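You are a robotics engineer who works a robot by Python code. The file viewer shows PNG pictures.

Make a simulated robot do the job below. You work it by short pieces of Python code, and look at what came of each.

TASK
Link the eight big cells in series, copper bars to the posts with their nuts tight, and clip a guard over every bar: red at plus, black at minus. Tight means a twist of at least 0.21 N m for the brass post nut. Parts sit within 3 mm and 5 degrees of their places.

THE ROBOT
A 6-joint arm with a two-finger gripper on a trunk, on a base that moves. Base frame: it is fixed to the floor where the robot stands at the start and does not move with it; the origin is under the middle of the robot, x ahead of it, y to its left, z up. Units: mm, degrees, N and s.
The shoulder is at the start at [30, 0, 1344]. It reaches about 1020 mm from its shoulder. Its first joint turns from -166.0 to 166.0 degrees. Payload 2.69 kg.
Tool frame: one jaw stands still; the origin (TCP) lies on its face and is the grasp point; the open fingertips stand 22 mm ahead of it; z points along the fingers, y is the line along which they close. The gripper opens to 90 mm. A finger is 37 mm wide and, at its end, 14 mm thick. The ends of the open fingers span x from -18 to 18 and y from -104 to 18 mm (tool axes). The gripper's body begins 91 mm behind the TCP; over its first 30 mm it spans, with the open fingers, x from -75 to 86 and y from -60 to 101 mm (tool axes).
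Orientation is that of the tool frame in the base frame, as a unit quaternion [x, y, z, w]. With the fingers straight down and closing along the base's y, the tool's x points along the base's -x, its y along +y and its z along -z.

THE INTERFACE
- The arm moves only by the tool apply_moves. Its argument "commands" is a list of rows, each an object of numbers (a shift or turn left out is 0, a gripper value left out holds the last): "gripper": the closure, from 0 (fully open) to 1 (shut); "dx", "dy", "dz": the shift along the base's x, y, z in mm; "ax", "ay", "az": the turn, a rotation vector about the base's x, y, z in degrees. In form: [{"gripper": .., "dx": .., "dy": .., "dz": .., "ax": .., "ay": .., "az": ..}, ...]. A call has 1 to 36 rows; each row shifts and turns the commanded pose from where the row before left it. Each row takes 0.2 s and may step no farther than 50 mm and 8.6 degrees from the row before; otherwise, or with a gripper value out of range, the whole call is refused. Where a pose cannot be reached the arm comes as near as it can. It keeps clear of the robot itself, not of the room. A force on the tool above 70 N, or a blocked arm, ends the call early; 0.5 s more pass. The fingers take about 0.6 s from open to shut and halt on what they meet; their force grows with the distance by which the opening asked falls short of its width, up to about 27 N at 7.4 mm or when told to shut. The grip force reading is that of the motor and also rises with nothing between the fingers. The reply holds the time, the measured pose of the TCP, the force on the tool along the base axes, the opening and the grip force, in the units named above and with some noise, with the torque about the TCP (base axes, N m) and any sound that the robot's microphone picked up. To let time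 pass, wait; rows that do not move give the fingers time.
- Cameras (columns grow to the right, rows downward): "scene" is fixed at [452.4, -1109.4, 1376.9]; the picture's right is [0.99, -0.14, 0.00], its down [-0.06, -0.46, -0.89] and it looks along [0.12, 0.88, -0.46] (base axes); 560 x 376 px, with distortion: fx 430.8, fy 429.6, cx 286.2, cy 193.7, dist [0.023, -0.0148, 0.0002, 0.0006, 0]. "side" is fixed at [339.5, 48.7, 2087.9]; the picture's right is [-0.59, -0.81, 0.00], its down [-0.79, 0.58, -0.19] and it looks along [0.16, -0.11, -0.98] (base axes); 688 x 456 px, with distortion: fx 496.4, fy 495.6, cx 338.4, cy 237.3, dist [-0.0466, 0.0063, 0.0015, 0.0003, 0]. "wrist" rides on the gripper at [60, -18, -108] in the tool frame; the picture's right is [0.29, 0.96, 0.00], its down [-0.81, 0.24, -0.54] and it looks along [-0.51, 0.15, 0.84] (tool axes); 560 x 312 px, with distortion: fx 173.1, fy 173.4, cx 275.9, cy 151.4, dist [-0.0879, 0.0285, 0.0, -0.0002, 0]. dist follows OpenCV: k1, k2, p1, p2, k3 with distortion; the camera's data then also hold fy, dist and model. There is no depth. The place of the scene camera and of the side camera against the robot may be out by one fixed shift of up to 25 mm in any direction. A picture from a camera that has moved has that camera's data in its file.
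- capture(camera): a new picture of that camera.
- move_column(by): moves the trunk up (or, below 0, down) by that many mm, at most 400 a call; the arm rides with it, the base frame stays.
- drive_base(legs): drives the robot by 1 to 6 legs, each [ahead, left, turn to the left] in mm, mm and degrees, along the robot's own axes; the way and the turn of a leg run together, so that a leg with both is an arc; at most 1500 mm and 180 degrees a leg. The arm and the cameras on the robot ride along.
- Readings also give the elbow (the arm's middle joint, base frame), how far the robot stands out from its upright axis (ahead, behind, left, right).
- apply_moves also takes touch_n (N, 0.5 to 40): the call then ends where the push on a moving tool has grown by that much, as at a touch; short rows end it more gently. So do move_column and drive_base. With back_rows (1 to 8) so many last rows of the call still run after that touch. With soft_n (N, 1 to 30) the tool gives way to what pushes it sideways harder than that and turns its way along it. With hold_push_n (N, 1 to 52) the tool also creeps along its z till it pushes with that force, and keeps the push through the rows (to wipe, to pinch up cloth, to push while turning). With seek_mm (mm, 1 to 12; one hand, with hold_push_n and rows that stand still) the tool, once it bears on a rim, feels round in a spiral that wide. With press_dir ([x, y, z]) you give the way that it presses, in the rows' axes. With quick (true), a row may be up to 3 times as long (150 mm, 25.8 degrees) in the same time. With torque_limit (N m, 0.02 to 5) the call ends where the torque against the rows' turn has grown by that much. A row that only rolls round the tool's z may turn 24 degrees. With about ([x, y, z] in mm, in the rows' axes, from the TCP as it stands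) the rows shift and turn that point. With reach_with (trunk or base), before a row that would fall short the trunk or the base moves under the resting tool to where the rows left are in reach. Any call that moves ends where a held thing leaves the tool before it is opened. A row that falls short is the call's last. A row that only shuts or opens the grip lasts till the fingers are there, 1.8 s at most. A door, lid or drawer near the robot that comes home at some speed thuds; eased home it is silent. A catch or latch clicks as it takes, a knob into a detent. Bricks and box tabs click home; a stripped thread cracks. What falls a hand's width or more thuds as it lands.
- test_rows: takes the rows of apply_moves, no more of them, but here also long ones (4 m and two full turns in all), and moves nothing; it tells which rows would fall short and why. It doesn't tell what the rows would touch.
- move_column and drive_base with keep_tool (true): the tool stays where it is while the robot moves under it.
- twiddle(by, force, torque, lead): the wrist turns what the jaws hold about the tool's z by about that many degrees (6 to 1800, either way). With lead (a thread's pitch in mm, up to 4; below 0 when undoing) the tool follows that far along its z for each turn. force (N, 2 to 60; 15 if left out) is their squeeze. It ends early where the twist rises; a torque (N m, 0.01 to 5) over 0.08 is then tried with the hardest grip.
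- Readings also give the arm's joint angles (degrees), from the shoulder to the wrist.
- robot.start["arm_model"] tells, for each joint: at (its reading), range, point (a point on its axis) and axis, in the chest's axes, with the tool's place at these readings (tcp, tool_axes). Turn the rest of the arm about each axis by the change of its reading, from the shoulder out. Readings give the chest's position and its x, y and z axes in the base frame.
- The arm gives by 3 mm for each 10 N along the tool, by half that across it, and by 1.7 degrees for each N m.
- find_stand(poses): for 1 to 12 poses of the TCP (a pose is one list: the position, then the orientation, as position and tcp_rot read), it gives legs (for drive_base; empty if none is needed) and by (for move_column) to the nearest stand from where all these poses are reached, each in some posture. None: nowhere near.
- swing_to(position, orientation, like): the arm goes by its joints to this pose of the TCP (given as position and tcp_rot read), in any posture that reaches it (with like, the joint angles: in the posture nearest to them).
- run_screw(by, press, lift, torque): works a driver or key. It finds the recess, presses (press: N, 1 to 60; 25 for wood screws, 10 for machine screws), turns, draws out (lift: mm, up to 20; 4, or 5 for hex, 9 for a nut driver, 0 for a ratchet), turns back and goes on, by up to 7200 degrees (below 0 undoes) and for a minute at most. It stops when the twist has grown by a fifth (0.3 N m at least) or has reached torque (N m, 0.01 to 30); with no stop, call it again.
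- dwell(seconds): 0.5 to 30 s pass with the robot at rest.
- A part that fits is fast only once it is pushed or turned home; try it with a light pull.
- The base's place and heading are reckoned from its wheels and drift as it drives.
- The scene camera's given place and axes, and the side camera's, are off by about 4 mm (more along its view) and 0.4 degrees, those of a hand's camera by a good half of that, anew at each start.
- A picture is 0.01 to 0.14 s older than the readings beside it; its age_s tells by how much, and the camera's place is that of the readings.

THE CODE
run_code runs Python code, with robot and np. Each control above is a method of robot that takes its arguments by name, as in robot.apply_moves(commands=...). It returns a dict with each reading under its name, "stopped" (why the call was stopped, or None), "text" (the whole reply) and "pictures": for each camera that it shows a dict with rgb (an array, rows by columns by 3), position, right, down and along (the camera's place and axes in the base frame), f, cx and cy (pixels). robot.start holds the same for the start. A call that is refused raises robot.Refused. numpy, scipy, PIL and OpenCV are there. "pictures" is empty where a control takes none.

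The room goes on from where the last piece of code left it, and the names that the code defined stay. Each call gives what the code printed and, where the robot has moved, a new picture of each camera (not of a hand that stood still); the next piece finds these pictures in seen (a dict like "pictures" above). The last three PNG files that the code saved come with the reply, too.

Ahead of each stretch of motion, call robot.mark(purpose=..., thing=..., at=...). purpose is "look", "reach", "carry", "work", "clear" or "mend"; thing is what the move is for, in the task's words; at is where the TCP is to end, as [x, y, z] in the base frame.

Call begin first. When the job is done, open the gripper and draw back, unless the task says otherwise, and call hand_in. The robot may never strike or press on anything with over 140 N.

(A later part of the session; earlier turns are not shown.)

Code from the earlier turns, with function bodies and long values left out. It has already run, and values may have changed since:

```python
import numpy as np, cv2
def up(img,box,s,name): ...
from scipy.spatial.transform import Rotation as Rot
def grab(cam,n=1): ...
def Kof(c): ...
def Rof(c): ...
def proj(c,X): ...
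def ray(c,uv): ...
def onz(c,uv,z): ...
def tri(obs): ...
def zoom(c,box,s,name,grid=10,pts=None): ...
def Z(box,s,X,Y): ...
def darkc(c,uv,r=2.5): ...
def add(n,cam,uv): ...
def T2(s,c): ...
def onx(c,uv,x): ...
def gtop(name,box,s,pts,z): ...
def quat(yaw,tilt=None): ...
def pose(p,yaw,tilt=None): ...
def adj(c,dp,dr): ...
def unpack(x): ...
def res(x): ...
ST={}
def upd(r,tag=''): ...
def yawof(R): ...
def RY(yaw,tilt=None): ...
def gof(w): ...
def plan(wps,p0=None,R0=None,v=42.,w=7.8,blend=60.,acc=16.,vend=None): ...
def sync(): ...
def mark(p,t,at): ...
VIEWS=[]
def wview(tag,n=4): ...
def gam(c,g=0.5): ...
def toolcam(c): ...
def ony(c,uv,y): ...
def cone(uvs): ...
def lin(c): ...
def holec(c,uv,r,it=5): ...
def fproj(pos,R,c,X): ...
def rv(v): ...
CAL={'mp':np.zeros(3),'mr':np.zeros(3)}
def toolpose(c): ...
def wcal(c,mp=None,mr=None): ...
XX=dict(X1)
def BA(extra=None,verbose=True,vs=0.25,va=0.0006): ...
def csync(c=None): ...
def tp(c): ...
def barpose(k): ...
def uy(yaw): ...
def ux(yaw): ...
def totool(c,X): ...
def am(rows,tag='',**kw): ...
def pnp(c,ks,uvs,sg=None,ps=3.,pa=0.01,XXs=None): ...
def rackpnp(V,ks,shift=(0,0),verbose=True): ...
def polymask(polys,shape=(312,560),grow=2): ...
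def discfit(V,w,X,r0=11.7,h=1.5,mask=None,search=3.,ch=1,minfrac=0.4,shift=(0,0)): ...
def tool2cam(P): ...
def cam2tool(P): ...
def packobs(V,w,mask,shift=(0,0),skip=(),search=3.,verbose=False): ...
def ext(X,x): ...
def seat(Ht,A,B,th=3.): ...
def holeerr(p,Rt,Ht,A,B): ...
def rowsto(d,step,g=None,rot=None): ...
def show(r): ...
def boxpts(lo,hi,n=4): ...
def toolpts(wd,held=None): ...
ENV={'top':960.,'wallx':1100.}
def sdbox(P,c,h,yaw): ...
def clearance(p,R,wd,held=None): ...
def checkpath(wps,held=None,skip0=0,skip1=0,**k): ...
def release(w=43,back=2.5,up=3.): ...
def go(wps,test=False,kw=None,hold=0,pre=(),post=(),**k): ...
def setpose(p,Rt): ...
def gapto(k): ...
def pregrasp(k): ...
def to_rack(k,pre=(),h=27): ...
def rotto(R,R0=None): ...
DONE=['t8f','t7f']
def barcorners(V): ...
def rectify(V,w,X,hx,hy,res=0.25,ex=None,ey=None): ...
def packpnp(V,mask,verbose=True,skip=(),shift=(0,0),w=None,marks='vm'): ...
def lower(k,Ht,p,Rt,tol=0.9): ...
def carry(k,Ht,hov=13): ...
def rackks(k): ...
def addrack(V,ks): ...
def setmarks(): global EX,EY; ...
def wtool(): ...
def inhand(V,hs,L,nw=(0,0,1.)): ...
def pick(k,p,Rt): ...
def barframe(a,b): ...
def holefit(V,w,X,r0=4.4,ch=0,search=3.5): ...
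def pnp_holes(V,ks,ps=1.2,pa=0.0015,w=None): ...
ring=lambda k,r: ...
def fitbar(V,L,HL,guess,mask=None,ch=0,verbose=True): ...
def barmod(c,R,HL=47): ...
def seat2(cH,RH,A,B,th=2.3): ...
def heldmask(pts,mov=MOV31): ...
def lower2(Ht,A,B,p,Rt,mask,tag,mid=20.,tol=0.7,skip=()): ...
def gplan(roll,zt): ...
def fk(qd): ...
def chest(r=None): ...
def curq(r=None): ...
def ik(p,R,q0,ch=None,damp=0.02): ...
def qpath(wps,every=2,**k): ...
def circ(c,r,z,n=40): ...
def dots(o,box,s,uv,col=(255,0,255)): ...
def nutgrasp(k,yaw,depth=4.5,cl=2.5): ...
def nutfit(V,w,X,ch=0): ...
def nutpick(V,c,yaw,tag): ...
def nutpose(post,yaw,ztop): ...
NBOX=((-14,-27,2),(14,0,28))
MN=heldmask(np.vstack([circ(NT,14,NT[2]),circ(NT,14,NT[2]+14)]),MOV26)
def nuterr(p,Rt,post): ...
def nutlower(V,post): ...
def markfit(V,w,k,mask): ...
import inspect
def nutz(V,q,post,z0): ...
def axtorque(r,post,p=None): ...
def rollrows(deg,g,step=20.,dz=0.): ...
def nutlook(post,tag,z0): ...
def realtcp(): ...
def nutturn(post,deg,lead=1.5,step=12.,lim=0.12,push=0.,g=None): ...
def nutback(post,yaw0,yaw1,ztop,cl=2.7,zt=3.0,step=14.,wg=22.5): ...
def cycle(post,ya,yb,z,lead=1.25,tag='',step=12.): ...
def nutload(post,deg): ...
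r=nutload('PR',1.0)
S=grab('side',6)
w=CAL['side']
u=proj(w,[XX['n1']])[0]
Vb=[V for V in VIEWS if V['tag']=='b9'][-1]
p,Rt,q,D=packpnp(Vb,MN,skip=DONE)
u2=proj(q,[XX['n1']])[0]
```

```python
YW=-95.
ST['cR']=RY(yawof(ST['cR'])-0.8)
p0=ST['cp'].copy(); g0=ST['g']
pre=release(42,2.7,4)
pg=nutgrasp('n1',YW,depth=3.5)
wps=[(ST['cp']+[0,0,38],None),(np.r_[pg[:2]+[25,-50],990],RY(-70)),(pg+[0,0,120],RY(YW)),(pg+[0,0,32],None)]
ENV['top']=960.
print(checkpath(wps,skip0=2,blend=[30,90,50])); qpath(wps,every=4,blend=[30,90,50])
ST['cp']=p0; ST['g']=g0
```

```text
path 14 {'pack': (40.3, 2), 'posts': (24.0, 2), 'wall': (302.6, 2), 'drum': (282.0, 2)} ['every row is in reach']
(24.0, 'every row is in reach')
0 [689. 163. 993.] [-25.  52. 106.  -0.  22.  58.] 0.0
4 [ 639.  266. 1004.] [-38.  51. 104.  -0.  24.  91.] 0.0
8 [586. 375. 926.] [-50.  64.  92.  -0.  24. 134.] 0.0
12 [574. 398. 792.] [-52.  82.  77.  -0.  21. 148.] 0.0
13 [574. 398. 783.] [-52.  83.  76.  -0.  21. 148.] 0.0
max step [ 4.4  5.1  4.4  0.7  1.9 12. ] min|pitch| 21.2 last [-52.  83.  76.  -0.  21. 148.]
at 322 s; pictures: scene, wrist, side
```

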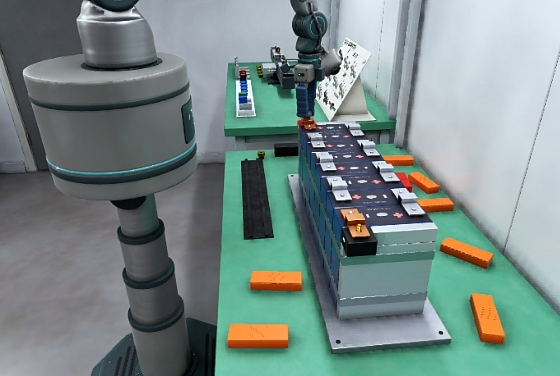

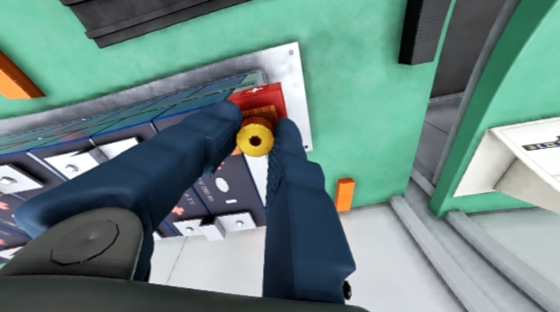

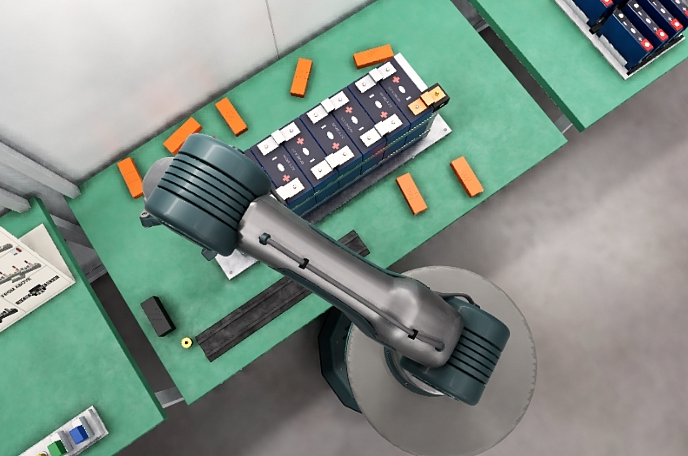

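```python
r=upd(robot.dwell(seconds=0.5)); T=axtorque(r,'PR'); print(r['text'][:200],T)
if T>0.25:
    mark('clear','brass nut on the plus post',ST['cp']+[0,0,48])
    pre=release(42,2.7,4); r=upd(robot.apply_moves(commands=pre+[dict(gripper=gof(42),dz=10.)])); ST['cp']=ST['cp']+[0,0,10]; show(r)
    wps=[(ST['cp']+[0,0,34],None),(np.r_[pg[:2]+[25,-50],990],RY(-70)),(pg+[0,0,120],RY(YW)),(pg+[0,0,32],None)]
    mark('reach','brass nut for the minus post',pg)
    r=go(wps,blend=[22,90,50],hold=1)
    V=wview('pre n1'); c,f=nutfit(V,wcal(V),XX['n1']); print(c-XX['n1'], toolpose(V)[0], yawof(Rot.from_matrix(toolpose(V)[1])))
    zoom(gam(V,0.7),(150,0,380,200),5,'a.png',pts=f['Q'][::3])
```

```text
t: 322.0
position: [688.9, 157.7, 977.5]
tcp_rot: [0.27, 0.963, 0.001, -0.001]
wrist_force: [-0.8, 0.0, 1.7]
mean force: [0.42, -1.16, 1.38]
wrist_torque: [0.06, -0.1, 0.25]
grip_width: 25.3
gripper_f 0.2590207480172873
t 323.5 p [690.5, 161.2, 991.9] yaw -31.80 zaxis [0.0005 0.0019] F [0.3, 1.2, 0.0] T [-0.03, 0.0, 0.02] w 42.1 0.0 stop  []
t 327.4 p [575.0, 396.2, 781.3] yaw -94.78 zaxis [-0.0014  0.0015] F [-0.2, 0.4, 0.9] T [0.05, -0.01, 0.0] w 42.1 0.0 stop  []
   rows 15 err [ 1.2 -2.1 -1.4] [0.08 0.08 0.22]
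nut hole [557.23 398.29 747.9 ] 0.08 rim [557.15 398.23 747.9 ] -0.02 0.63
[-1.01000874 -1.40387552  0.        ] [573.92791235 397.10656691 782.83146429] -94.82732033050617
at 327 s; pictures: scene, wrist, side, a.png
```

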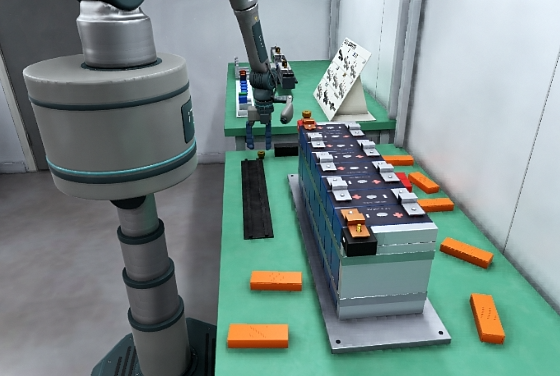

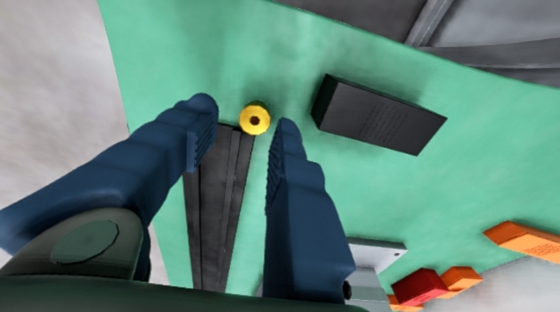

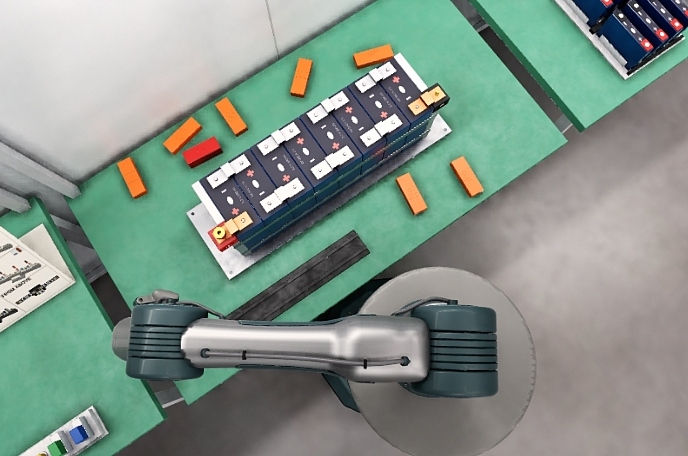

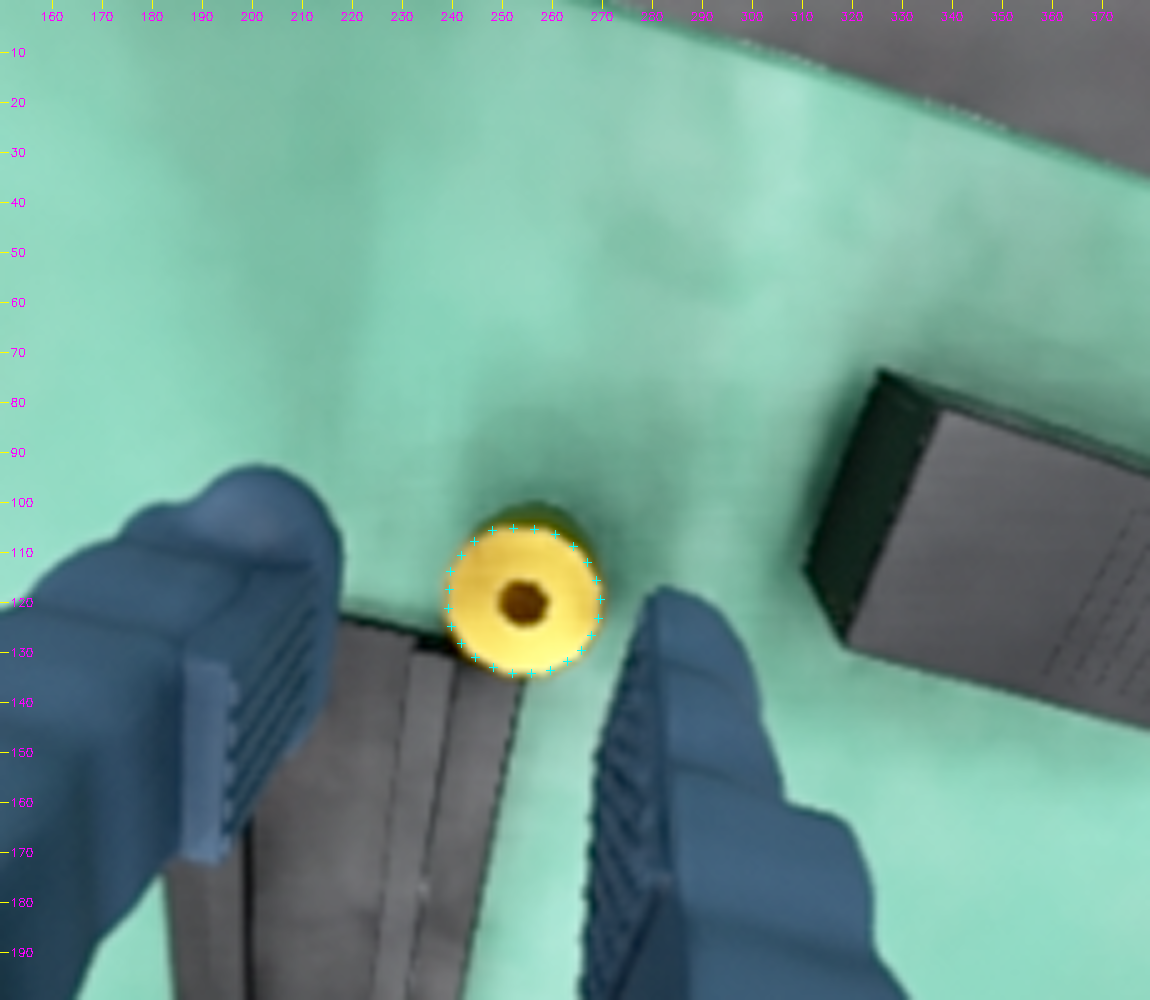

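```python
NT,NA,f=nutpick(V,c+[0,0,0.6],YW,'n1'); print(NT,NA)
```

```text
t 329.2 p [574.9, 396.0, 748.7] yaw -94.78 zaxis [-0.0014  0.0015] F [0.2, 0.4, 0.3] T [-0.01, -0.05, 0.02] w 42.1 0.0 stop  []
   cam tool [572.35 395.74 748.4 ] yaw -94.82 [-0.0013  0.0013]
nut hole [556.85 398.53 748.5 ] 0.03 rim [556.75 398.52 748.5 ] -0.21 0.67
nut in tool [  1.47 -15.73  -0.07]
t 330.6 p [570.9, 395.3, 749.0] yaw -94.78 zaxis [ 0.0014 -0.0015] F [-0.9, 0.8, -0.1] T [0.01, 0.0, 0.02] w 26.1 26.8 stop  ['mean force: [-0.22, 0.21, 0.12]']
   cam tool [569.78 397.88 748.64] yaw -94.79 [ 0.0023 -0.0002]
nut hole [557.06 400.05 748.5 ] 0.07 rim [556.99 399.98 748.5 ] -0.19 0.65
nut in tool [  1.06 -12.89   0.12] axis [-0.      0.0023 -1.    ]
[  1.06339038 -12.88636826   0.11798913] [-0.00003493  0.00232294 -0.9999973 ]
at 331 s; pictures: scene, wrist, side, a.png
```

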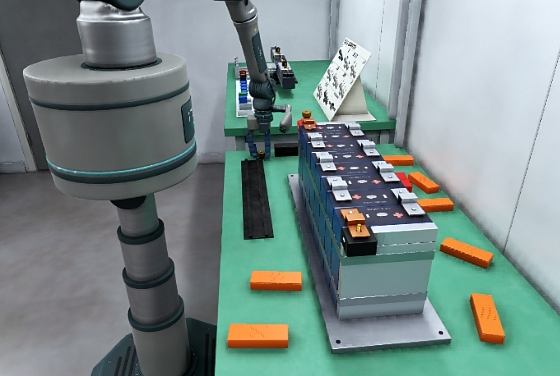

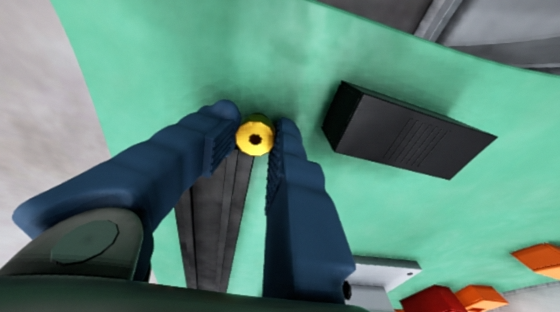

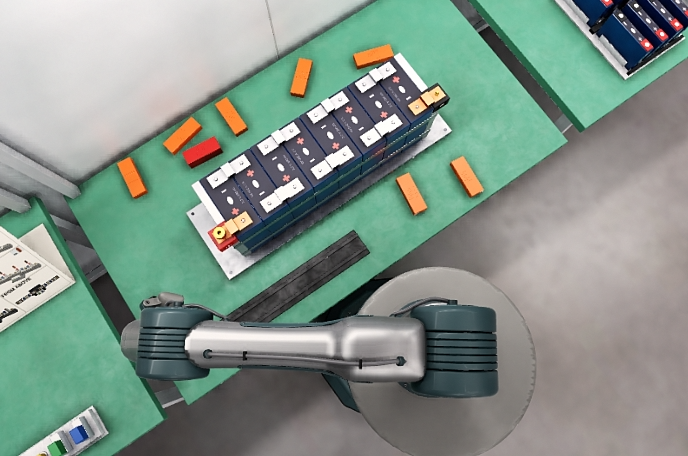

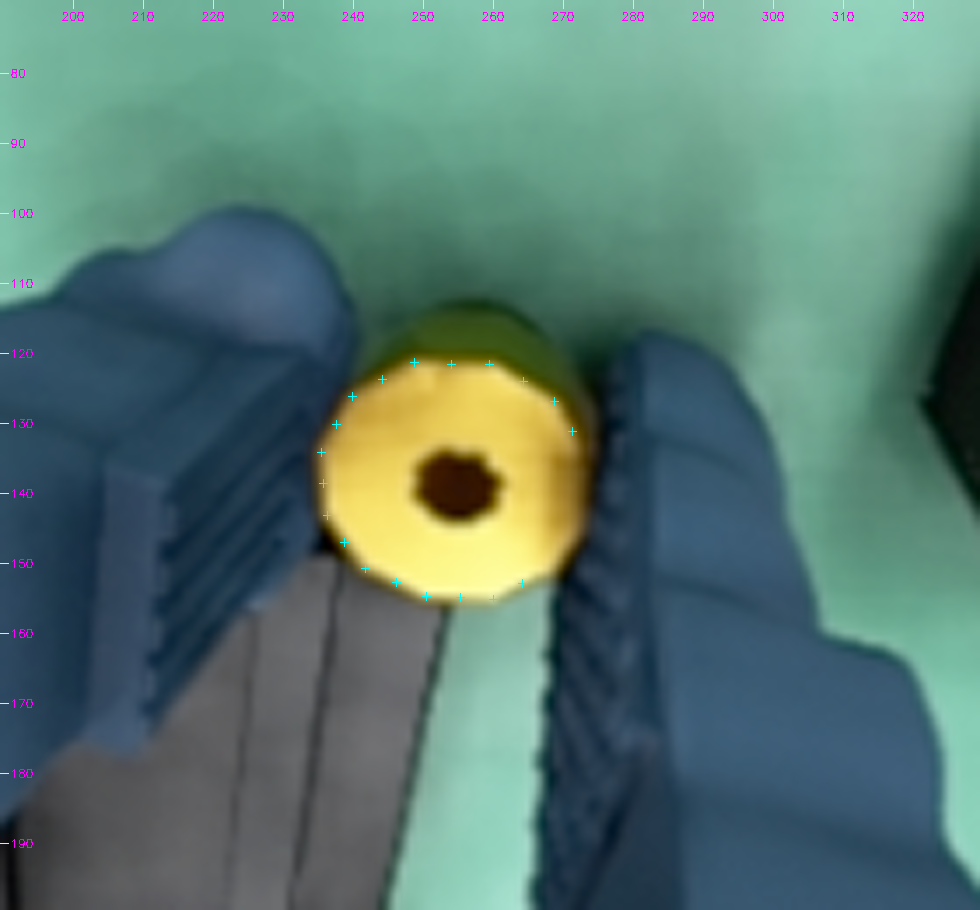

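```python
NT=np.array([0.9,-12.9,0.4]); 
pt,Rt_=nutpose('PB',-105.,946+25.5+34)
wps=[(ST['cp']+[0,0,130],None),(np.array([600,230,1020.]),None),(np.array([610,-330,1025.]),None),(pt+[0,0,16],Rt_),(pt,None)]
bl=[90,120,90,14]
c_,t_=checkpath(wps,held=NBOX,skip1=2,blend=bl,v=40,acc=12); qpath(wps,every=5,blend=bl,v=40,acc=12)
if c_>8 and 'every row' in t_:
    mark('carry','brass nut for the minus post',pt-[0,0,26])
    r=go(wps,blend=bl,v=40,acc=12,hold=1)
    V=wview('hover n1'); p,Rt,q,D=packpnp(V,MN,skip=DONE); e=nuterr(p,Rt,'PB')
    print(holefit(V,wtool(),NT,r0=4.2)['uv'],proj(wtool(),NT))
    zoom(V,(130,0,400,200),4.5,'a.png',pts=np.vstack([proj(q,[XX[k] for k in D]),proj(q,[XX['PB']+[0,0,14]])]))
```

```text
path 30 {'pack': (34.2, 27), 'posts': (22.2, 27), 'wall': (314.6, 27), 'drum': (149.0, 16)} ['every row is in reach']
0 [570. 398. 757.] [-53.  86.  73.  -1.  20. 148.] 0.0
5 [578. 352. 914.] [-49.  63.  97.  -0.  20. 144.] 0.0
10 [ 599.  187. 1012.] [-33.  45. 120.  -0.  15. 128.] 0.0
15 [ 604.  -10. 1022.] [ -7.  41. 131.  -0.   8. 102.] 0.0
20 [ 608. -207. 1024.] [ 21.  42. 127.   0.  12.  73.] 0.0
25 [ 640. -400. 1024.] [ 39.  50. 103.   0.  27.  60.] 0.0
29 [ 675. -480. 1006.] [43. 58. 85.  0. 36. 62.] 0.0
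max step [5.9 5.4 7.3 0.2 4.4 6. ] min|pitch| 7.6 last [43. 58. 85.  0. 36. 62.]
t 337.8 p [675.8, -480.9, 1007.0] yaw -105.27 zaxis [-0.0012  0.0016] F [-0.4, 0.6, -1.5] T [0.0, -0.06, -0.02] w 26.1 27.0 stop  []
   rows 31 err [ 1.2 -1.3  1.1] [ 0.09  0.07 -0.27]
pnp [ 676.07 -477.98 1007.35] yaw -105.14 [-0.0004  0.0036] e [0.55 1.47 0.36] [0.01 0.   0.04] rms 0.08 v8 x8 m8
nut foot - post [ 1.42  1.79 35.43]
[254.79316209 139.11056552] [[254.70722058 139.15051006]]
at 338 s; pictures: scene, wrist, side, a.png
```

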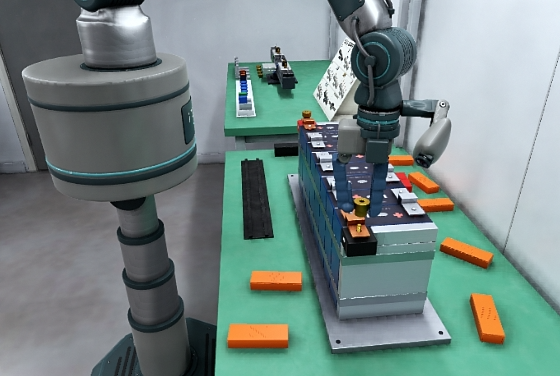

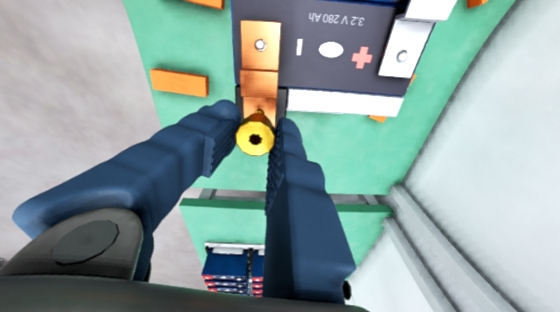

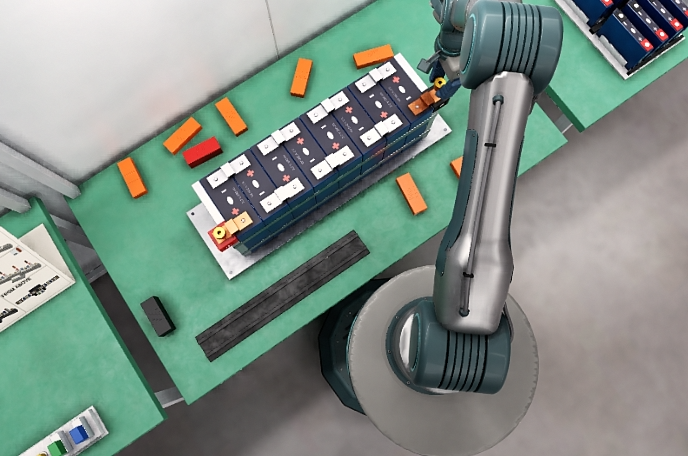

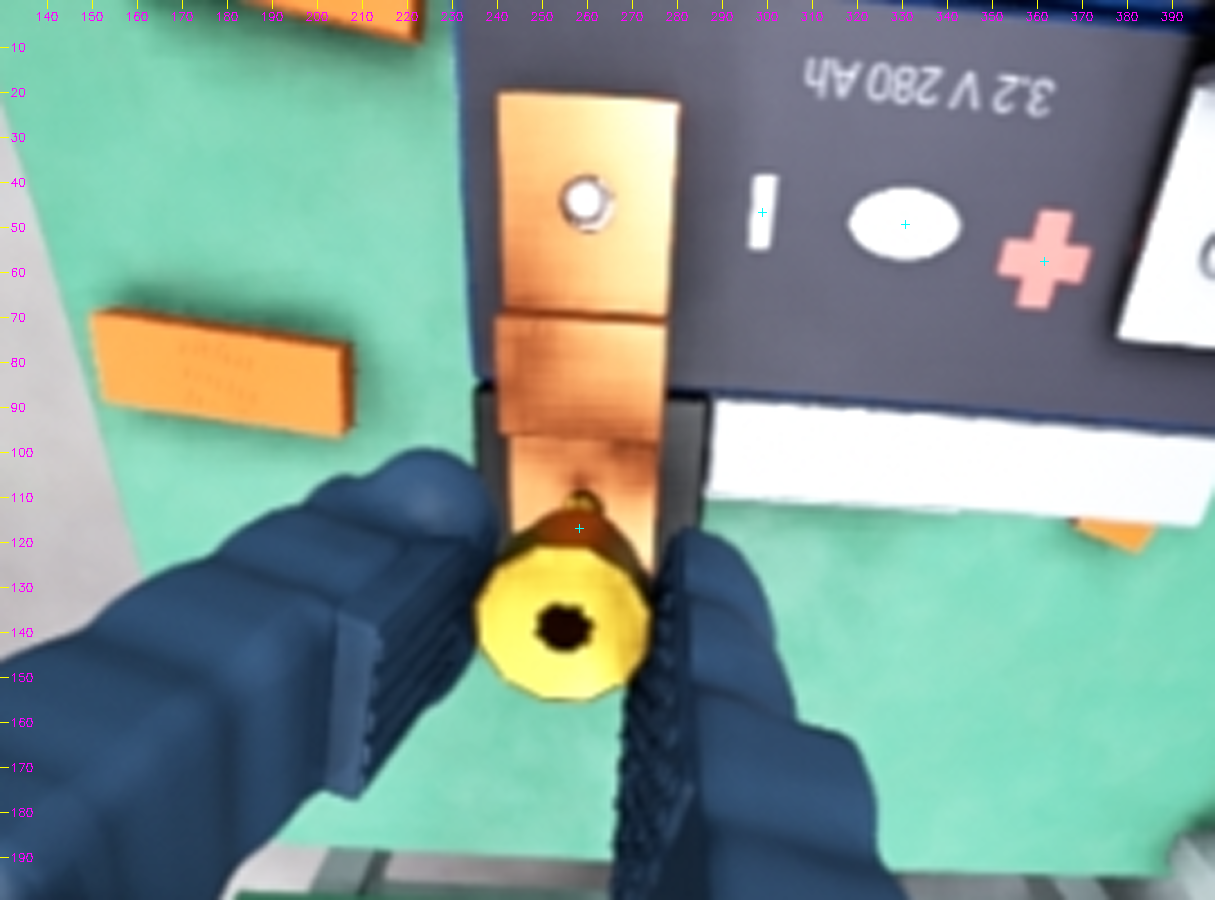

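```python
print(proj(q,[XX['t8n']+[0,0,6]]), discfit(V,q,XX['t8n']+[0,0,6],r0=3.0,h=0,ch=2,search=2)['uv'] if discfit(V,q,XX['t8n']+[0,0,6],r0=3.0,h=0,ch=2,search=2) else None)
print(proj(q,[XX['PB']+[0,0,2.4]+4.2*np.array([0,1,0])]))
V,p,Rt=nutlower(V,'PB')
```

```text
[[259.82244362  44.17807032]] [259.24297272  43.9430447 ]
[[259.24922546 108.67325094]]
pnp [ 676.07 -477.98 1007.35] yaw -105.14 [-0.0004  0.0036] e [0.55 1.47 0.36] [0.01 0.   0.04] rms 0.08 v8 x8 m8
nut foot - post [ 1.42  1.79 35.43]
t 338.8 p [675.9, -484.1, 990.7] yaw -105.27 zaxis [-0.0012  0.0016] F [0.6, -0.8, -1.6] T [-0.02, -0.02, 0.01] w 26.1 26.9 stop  []
   cam tool [ 673.88 -481.76  992.01] yaw -105.21 [-0.0014  0.0015]
pnp [ 674.89 -479.77  991.43] yaw -105.18 [-0.0015  0.0016] e [ 1.    1.99 -0.57] [0.01 0.01 0.03] rms 0.05 v8 x8 m8
nut foot - post [ 0.21 -0.04 19.52]
t 341.5 p [673.5, -483.1, 979.7] yaw -105.37 zaxis [0.002 0.004] F [-1.0, 0.2, -1.3] T [0.01, -0.06, -0.04] w 26.1 26.2 stop stopped in row 11: the force on the tool changed by as much as was asked; the commanded pose now lies on the r []
   cam tool [ 673.8  -480.9   980.56] yaw -105.27 [0.0004 0.0039]
pnp [ 674.13 -479.7   980.32] yaw -105.25 [0.0003 0.004 ] e [ 0.32  1.19 -0.23] [0.   0.01 0.03] rms 0.05 v8 x8 m8
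nut foot - post [-0.5  0.1  8.4]
[254.99324556 138.66543028] [[254.70722058 139.15051006]]
at 341 s; pictures: scene, wrist, side, a.png
```

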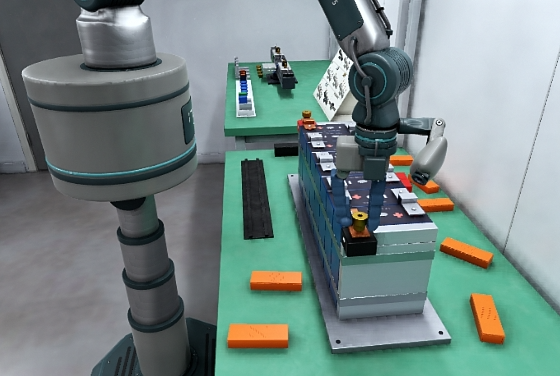

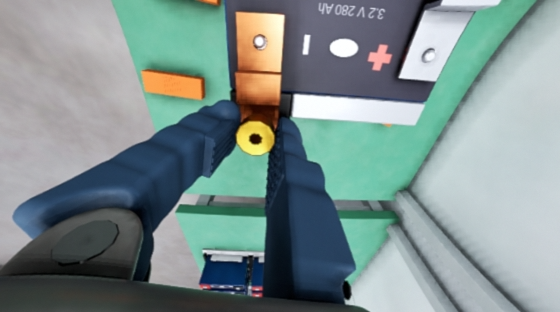

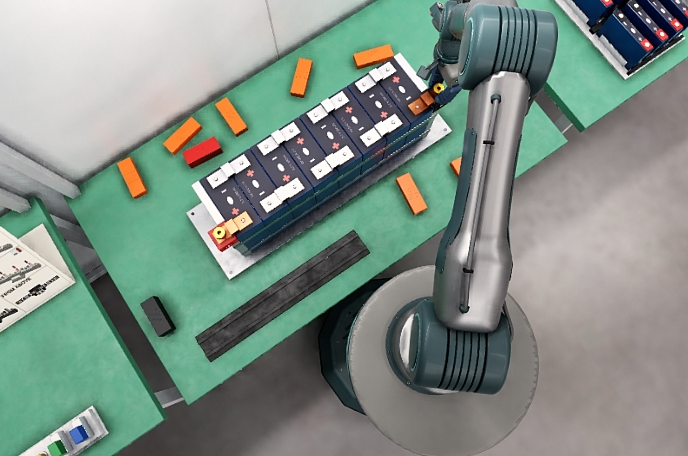

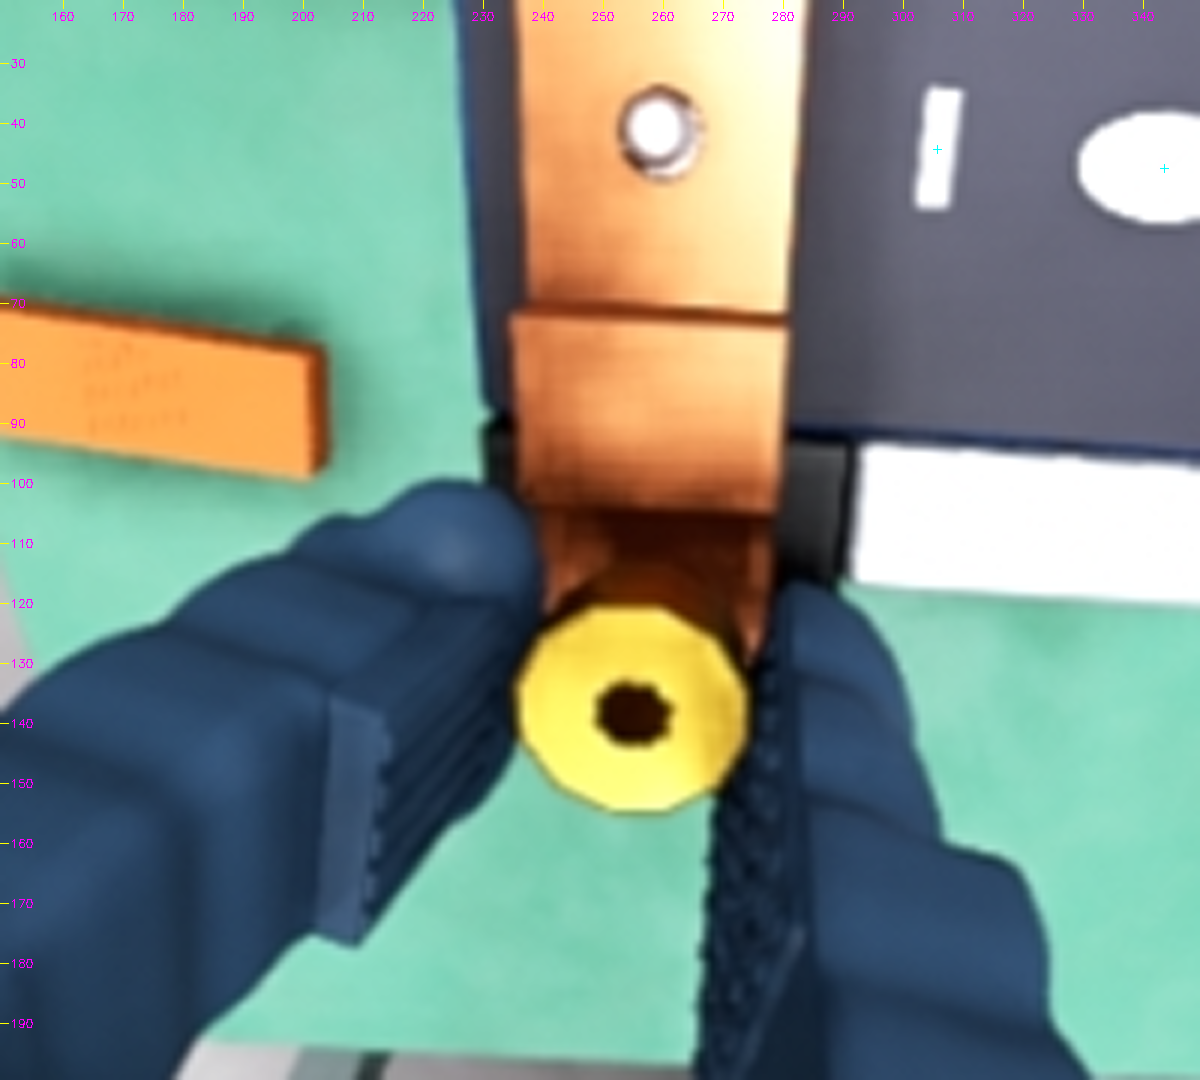

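```python
def nutlook(post,tag,z0,trust=False):
    V=wview(tag); p0,Rt0=toolpose(V)
    try:
        p,Rt,q,D=packpnp(V,MN,skip=DONE)
        if len(D)<2: raise ValueError
    except Exception as ex:
        q=wcal(V); p,Rt=p0,Rt0; print('no pnp')
    P,f,f2=nutz(V,q,post,z0)
    if not trust:
        P=onz(q,f['uv'],z0)[0]; t=(P-p)@Rt; p=p+np.r_[XX[post][:2]-P[:2],0]
    else: t=(P-p)@Rt
    print('   nut in tool',t.round(2),'p',p.round(2)); setpose(p,Rt); return V,P,t
mark('work','brass nut on the minus post',np.r_[XX['PB'][:2],977]+13.2*uy(-160))
r=nutturn('PB',105,lead=1.25,step=8.4,push=0.7,lim=0.15)
V,P,t=nutlook('PB','Bs1',979.2); zoom(V,(130,0,400,220),4,'a.png'); print(r['text'])
```

```text
t 344.4 p [654.2, -486.9, 979.6] yaw 149.87 zaxis [-0.0005 -0.0019] F [-3.3, 1.7, 1.8] T [-0.01, -0.03, 0.07] w 25.1 24.5 stop  []
   cam tool [ 652.98 -487.52  981.2 ] yaw 149.92 [ 0.0011 -0.002 ]
   axis torque 0.021
pnp [ 655.26 -485.77  980.09] yaw 149.90 [ 0.0012 -0.0029] e [ 2.28  1.75 -1.11] [-0.06 -0.   -0.02] rms 0.06 m6 v7 x7 m7 v8 m8
hole [255.36 139.15] P [ 662.34 -475.47  979.55] off [-0.03 -0.05 33.51] hole b -0.05 rim [255.51 138.74] b -0.2 inl 0.67
   nut in tool [  0.78 -12.45   0.87] p [ 655.45 -485.8   980.09]
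t: 344.4
position: [654.2, -486.9, 979.6]
tcp_rot: [0.966, -0.26, 0.0, 0.001]
wrist_force: [-3.3, 1.7, 1.8]
wrist_torque: [-0.01, -0.03, 0.07]
grip_width: 25.1
gripper_force: 24.5
joint angles: [44.3, 59.8, 0.0, 87.5, -0.1, 32.4, 165.8]
elbow: [482.9, -319.9, 1515.6]
joints allow a turn about the tool's z of: [0.0, -330.0]
trunk travel left (down, up): [-413.0, 127.0]
robot x, y, heading: [188.3, -57.8, -0.0]
stands out: [551.0, 270.0, 270.0, 522.0]
chest position: [190.6, -62.2, 1343.3]
chest axes: [[1.0, -0.0011, -0.0023], [0.0011, 1.0, 0.0021], [0.0023, -0.0021, 1.0]]
at 344 s; pictures: scene, wrist, side, a.png
```

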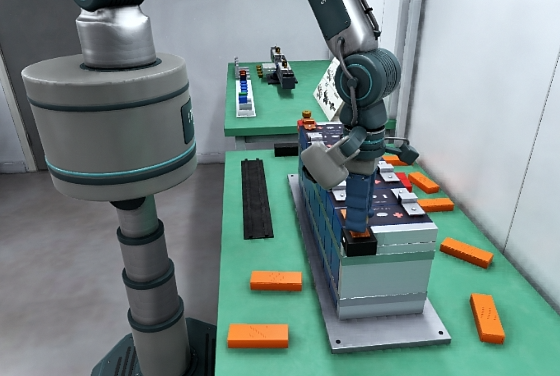

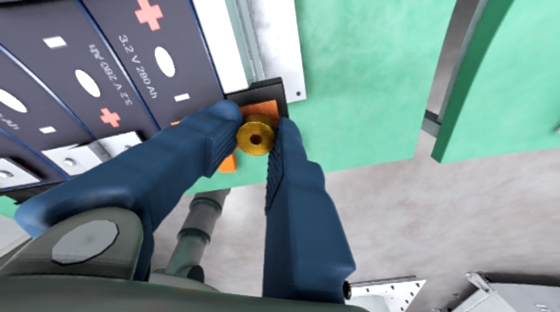

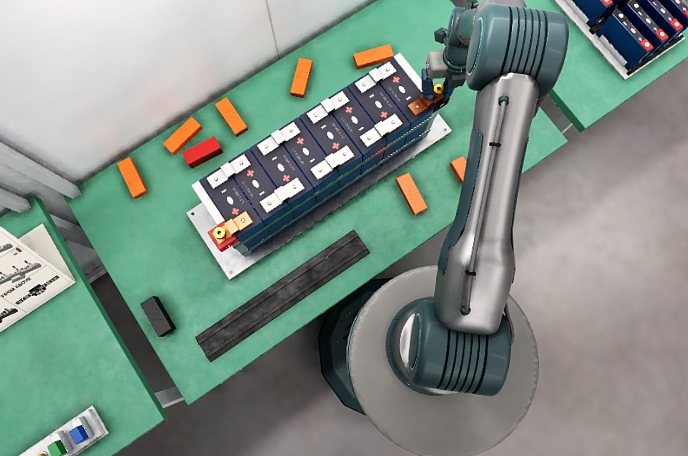

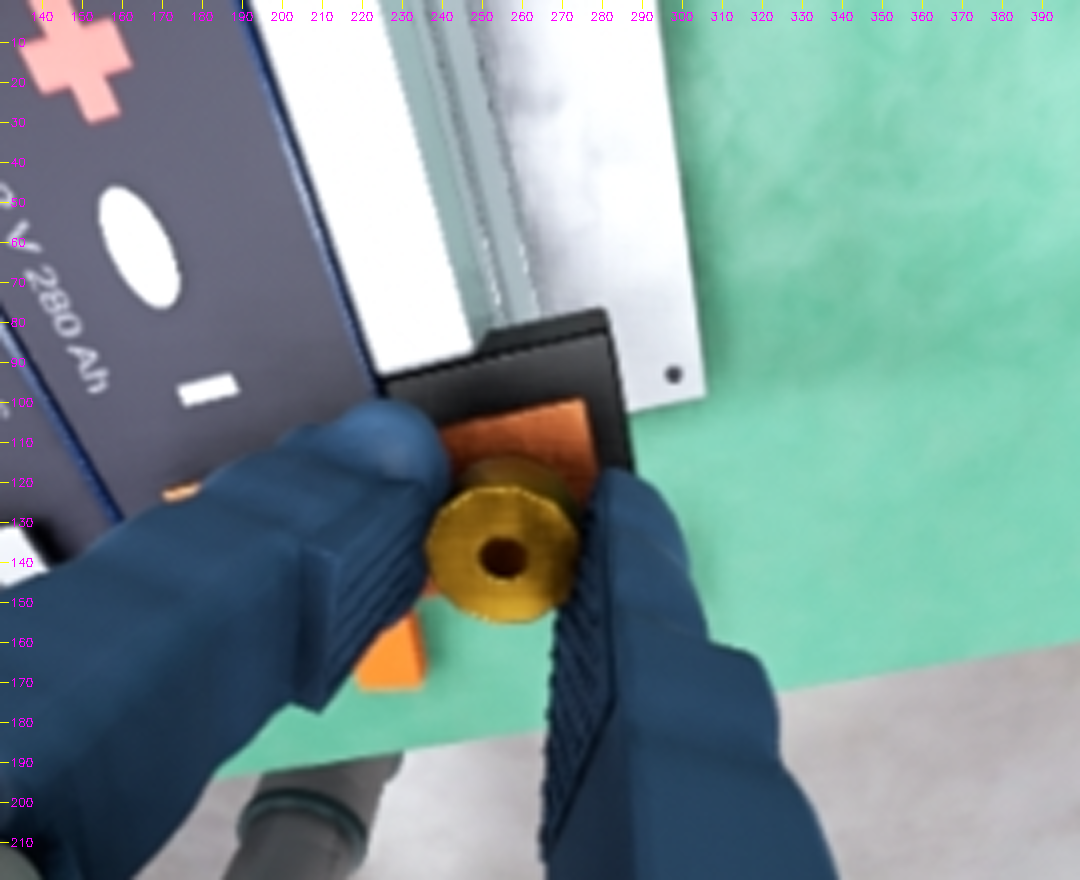

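```python
def longcycle(post,ya,yb,z,tag,zmin=981.2):
    zend=z-1.25*(ya-yb)/360
    zt=max(3.0,zmin-z)
    rows,ab=nutback(post,yb,ya,z,zt=zt,step=15.); r=am(rows,about=ab,quick=True)
    if r['stopped']: return r,z,None
    V,P,t=nutlook(post,'b'+tag,z)
    y0=ya+(yawof(ST['cR'])-ya+180)%360-180
    dz=min(z-zend,max(0,ST['cp'][2]-zmin))
    r=nutturn(post,y0-yb,lead=dz*360/(y0-yb),step=13.,lim=0.14)
    V,P,t=nutlook(post,'s'+tag,zend,trust=True)
    return r,(P[2]*2+zend)/3,V
z=979.5; ZB=[z]
r,z,V=longcycle('PB',115,-209,z,'B2'); ZB.append(z); print('==',np.round(ZB,2))
zoom(V,(130,0,400,220),4,'a.png')
```

```text
t 351.0 p [650.5, -482.3, 980.8] yaw 115.16 zaxis [-0.0028 -0.0006] F [-1.4, -0.1, -0.5] T [-0.06, -0.04, 0.02] w 26.7 13.4 stop  ['mean force: [0.76, -0.43, 0.2]']
   cam tool [ 649.89 -483.06  981.43] yaw 115.07 [-0.0027 -0.0017]
pnp [ 650.81 -482.93  981.93] yaw 115.06 [-0.0025 -0.0017] e [0.92 0.13 0.5 ] [ 0.   -0.01 -0.  ] rms 0.01 x8
no pnp
hole [253.79 141.18] P [ 661.11 -476.08  979.77] off [-1.26 -0.66 33.74] hole b -0.04 rim [254.01 141.39] b -0.04 inl 0.66
   nut in tool [ -1.73 -13.12   1.89] p [ 651.22 -482.54  981.43]
t 356.4 p [657.7, -488.7, 980.7] yaw 150.93 zaxis [ 0.0019 -0.0005] F [1.3, 1.4, -0.9] T [-0.01, -0.02, 0.05] w 25.5 10.7 stop  []
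   cam tool [ 657.05 -488.9   980.34] yaw 150.92 [ 0.0022 -0.0021]
   axis torque 0.056
pnp [ 657.78 -487.38  980.95] yaw 150.93 [ 0.0027 -0.0032] e [0.73 1.52 0.61] [-0.06 -0.03  0.01] rms 0.08 m6 v7 x7 m7 v8 m8
hole [254.6  141.15] P [ 662.31 -475.54  978.57] off [-0.06 -0.12 32.54] hole b -0.05 rim [254.7  140.91] b -0.11 inl 0.61
   nut in tool [ -1.8  -12.56   2.36] p [ 657.78 -487.38  980.95]
== [979.5  978.51]
at 356 s; pictures: scene, wrist, side, a.png
```

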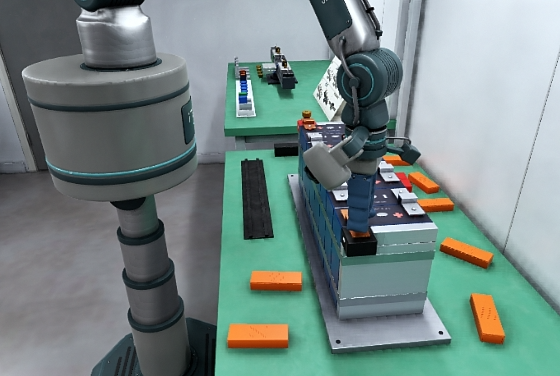

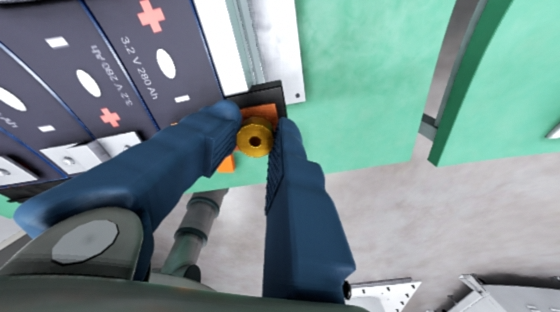

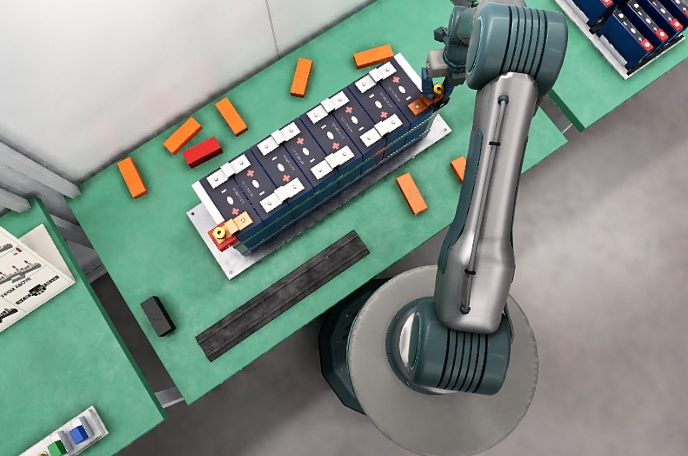

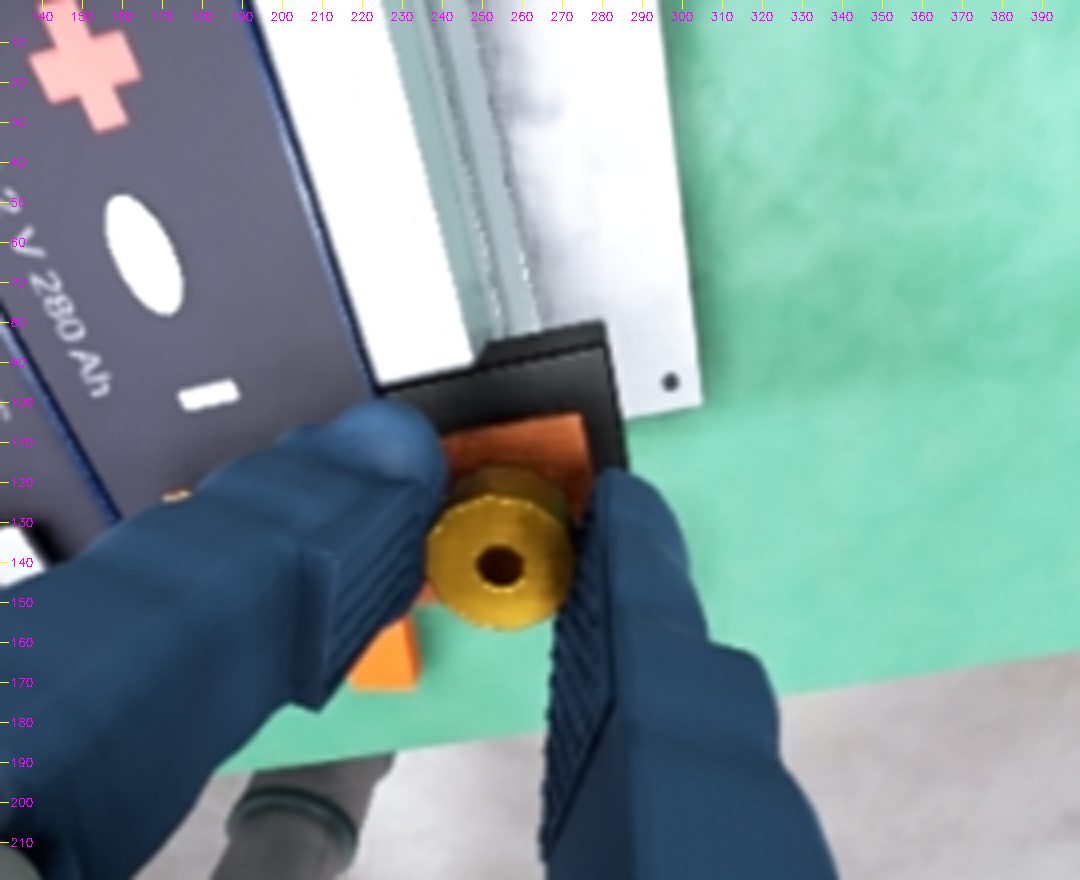

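```python
for i in range(3):
    r,z,V=longcycle('PB',115,-209,z,'B%d'%(i+3),zmin=980.9); ZB.append(z); print('==',np.round(ZB,2))
    if r['stopped']: break
zoom(V,(130,0,400,220),4,'a.png')
```

```text
t 362.5 p [649.4, -481.9, 983.0] yaw 114.91 zaxis [-0.0017  0.0011] F [-0.9, -0.7, 2.1] T [-0.07, 0.08, -0.01] w 26.6 13.3 stop  ['mean force: [-1.64, -0.26, 0.74]']
   cam tool [ 649.74 -481.49  982.76] yaw 115.01 [-0.0016 -0.0024]
pnp [ 650.4  -481.96  982.71] yaw 115.00 [-0.0016 -0.0024] e [ 0.66 -0.47 -0.05] [-0.   -0.   -0.01] rms 0.00 x8
no pnp
hole [254.48 138.78] P [ 661.53 -475.86  980.05] off [-0.84 -0.44 34.02] hole b -0.06 rim [254.97 139.05] b -0.09 inl 0.56
   nut in tool [ -0.98 -13.03   4.22] p [ 650.98 -481.81  982.76]
t 367.9 p [656.2, -489.1, 980.9] yaw 150.93 zaxis [ 0.0058 -0.0015] F [2.4, 2.5, 0.3] T [-0.03, -0.03, 0.01] w 25.6 11.0 stop  []
   cam tool [ 656.66 -488.07  981.4 ] yaw 151.02 [ 0.0061 -0.0019]
   axis torque 0.022
pnp [ 657.46 -487.21  980.93] yaw 151.00 [ 0.0061 -0.003 ] e [ 0.8   0.86 -0.48] [-0.06  0.   -0.02] rms 0.07 m6 v7 x7 m7 v8 m8
hole [254.89 139.9 ] P [ 662.31 -475.54  977.33] off [-0.06 -0.12 31.3 ] hole b -0.08 rim [254.99 139.68] b -0.17 inl 0.62
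   nut in tool [ -1.44 -12.56   3.59] p [ 657.46 -487.21  980.93]
== [979.5  978.51 977.35]
t 374.2 p [650.6, -484.1, 981.9] yaw 115.07 zaxis [-0.0066 -0.0029] F [-0.6, 1.5, -0.2] T [-0.02, -0.02, 0.01] w 26.4 13.1 stop  ['mean force: [-1.07, 1.82, -0.31]']
   cam tool [ 649.81 -481.95  981.23] yaw 115.02 [-0.0065 -0.001 ]
pnp [ 650.8  -482.12  981.54] yaw 115.01 [-0.0064 -0.001 ] e [ 1.   -0.18  0.31] [ 0.   -0.01 -0.01] rms 0.01 x8
no pnp
hole [254.42 139.11] P [ 661.38 -475.95  978.22] off [-0.99 -0.52 32.19] hole b -0.07 rim [254.53 139.27] b -0.07 inl 0.61
   nut in tool [ -1.03 -13.03   3.8 ] p [ 651.02 -481.86  981.23]
t 379.6 p [657.2, -487.9, 981.9] yaw 150.82 zaxis [ 0.0009 -0.0044] F [1.5, 1.1, 0.1] T [0.0, -0.02, 0.03] w 25.4 10.4 stop  []
   cam tool [ 655.04 -487.63  980.76] yaw 150.96 [ 0.0013 -0.0048]
   axis torque 0.040
pnp [ 657.72 -487.26  981.1 ] yaw 151.07 [ 0.0022 -0.0062] e [2.68 0.37 0.34] [-0.08 -0.05  0.1 ] rms 0.09 m6 v7 x7 m7 v8 m8
hole [255.03 139.45] P [ 662.32 -475.53  976.33] off [-0.05 -0.11 30.29] hole b -0.04 rim [255.15 139.23] b -0.15 inl 0.64
   nut in tool [ -1.67 -12.51   4.71] p [ 657.72 -487.26  981.1 ]
== [979.5  978.51 977.35 976.29]
t 385.7 p [650.8, -482.5, 981.7] yaw 114.75 zaxis [-0.0055 -0.0012] F [0.2, -0.8, -0.5] T [0.02, 0.03, -0.04] w 26.5 12.6 stop  ['mean force: [1.08, -0.36, 0.6]']
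   cam tool [ 649.37 -483.6   980.59] yaw 114.85 [-0.0063 -0.0017]
pnp [ 650.89 -482.65  981.96] yaw 114.85 [-0.006  -0.0015] e [1.52 0.95 1.37] [ 0.01 -0.02  0.  ] rms 0.01 x8
no pnp
Traceback (most recent call last):
  File "code94", line 2, in <module>
    r,z,V=longcycle('PB',115,-209,z,'B%d'%(i+3),zmin=980.9); ZB.append(z); print('==',np.round(ZB,2))
          ~~~~~~~~~^^^^^^^^^^^^^^^^^^^^^^^^^^^^^^^^^^^^^^^^
  File "code93", line 6, in longcycle
    V,P,t=nutlook(post,'b'+tag,z)
          ~~~~~~~^^^^^^^^^^^^^^^^
  File "code92", line 8, in nutlook
    P,f,f2=nutz(V,q,post,z0)
           ~~~~^^^^^^^^^^^^^
  File "code75", line 8, in nutz
    print('hole',f['uv'].round(2),'P',P.round(2),'off',(P-XX[post]).round(2),'hole b',round(f['b'],2),'rim',f2['uv'].round(2),'b',round(f2['b'],2),'inl',round(f2['inl'],2))
                                                                                                            ~~^^^^^^
TypeError: 'NoneType' object is not subscriptable
at 386 s; pictures: scene, wrist, side
```

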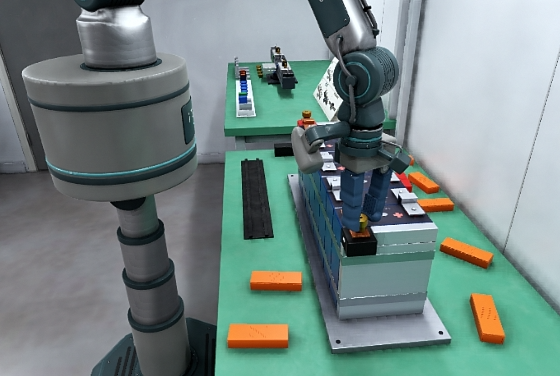

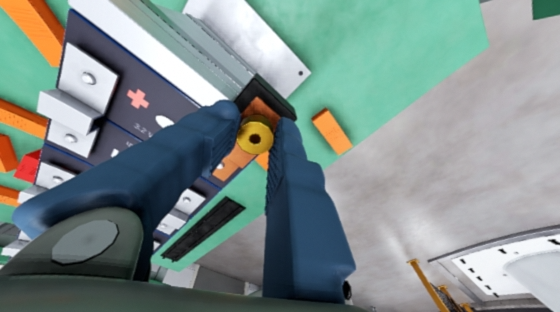

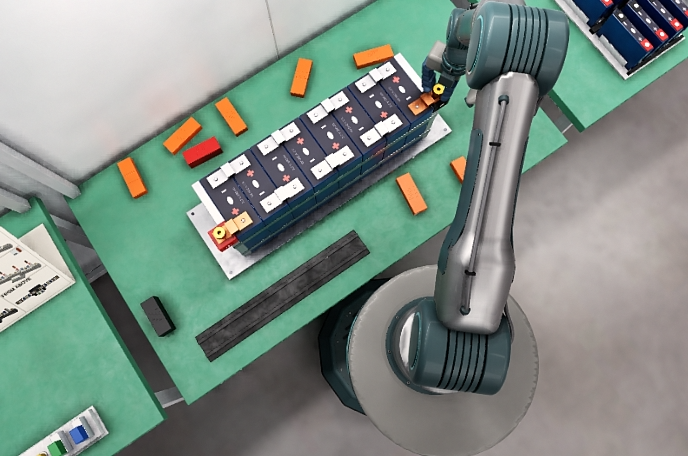

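```python
def nutz(V,q,post,z0):
    f=holefit(V,q,np.r_[XX[post][:2],z0],r0=4.2,search=6)
    d=np.ravel(ray(q,f['uv'])); o=q['position']
    t=np.dot(XX[post][:2]-o[:2],d[:2])/np.dot(d[:2],d[:2]); P=o+t*d
    print('hole',f['uv'].round(2),'P',P.round(2),'off',(P-XX[post]).round(2)); return P,f,None
V,P,t=nutlook('PB','bB5',z)
zend=z-1.25*324/360
r=nutturn('PB',324,lead=0.3,step=13.,lim=0.14)
V,P,t=nutlook('PB','sB5',zend,trust=True); z=(2*P[2]+zend)/3; ZB.append(z); print(np.round(ZB,2))
zoom(V,(130,0,400,220),4,'a.png')
```

```text
pnp [ 650.89 -482.66  981.95] yaw 114.85 [-0.006  -0.0015] e [1.52 0.95 1.37] [ 0.01 -0.02  0.  ] rms 0.01 x8
no pnp
hole [254.52 138.59] P [ 660.35 -476.49  974.45] off [-2.01 -1.06 28.41]
   nut in tool [ -0.81 -13.04   4.21] p [ 650.9  -481.63  980.59]
t 391.1 p [656.2, -488.9, 980.2] yaw 150.82 zaxis [ 0.0039 -0.001 ] F [2.7, 3.5, 0.8] T [-0.03, -0.02, 0.03] w 25.7 10.2 stop  []
   cam tool [ 655.91 -486.2   980.93] yaw 150.88 [0.0045 0.0003]
   axis torque 0.039
pnp [ 657.13 -486.99  980.92] yaw 150.90 [ 0.0053 -0.0011] e [ 1.22 -0.78 -0.01] [-0.08 -0.04  0.02] rms 0.05 m6 v7 x7 m7 v8 m8
hole [255.2 138.2] P [ 662.35 -475.46  975.43] off [-0.02 -0.03 29.39]
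   nut in tool [ -1.07 -12.6    5.51] p [ 657.13 -486.99  980.92]
[979.5  978.51 977.35 976.29 975.34]
at 391 s; pictures: scene, wrist, side, a.png
```

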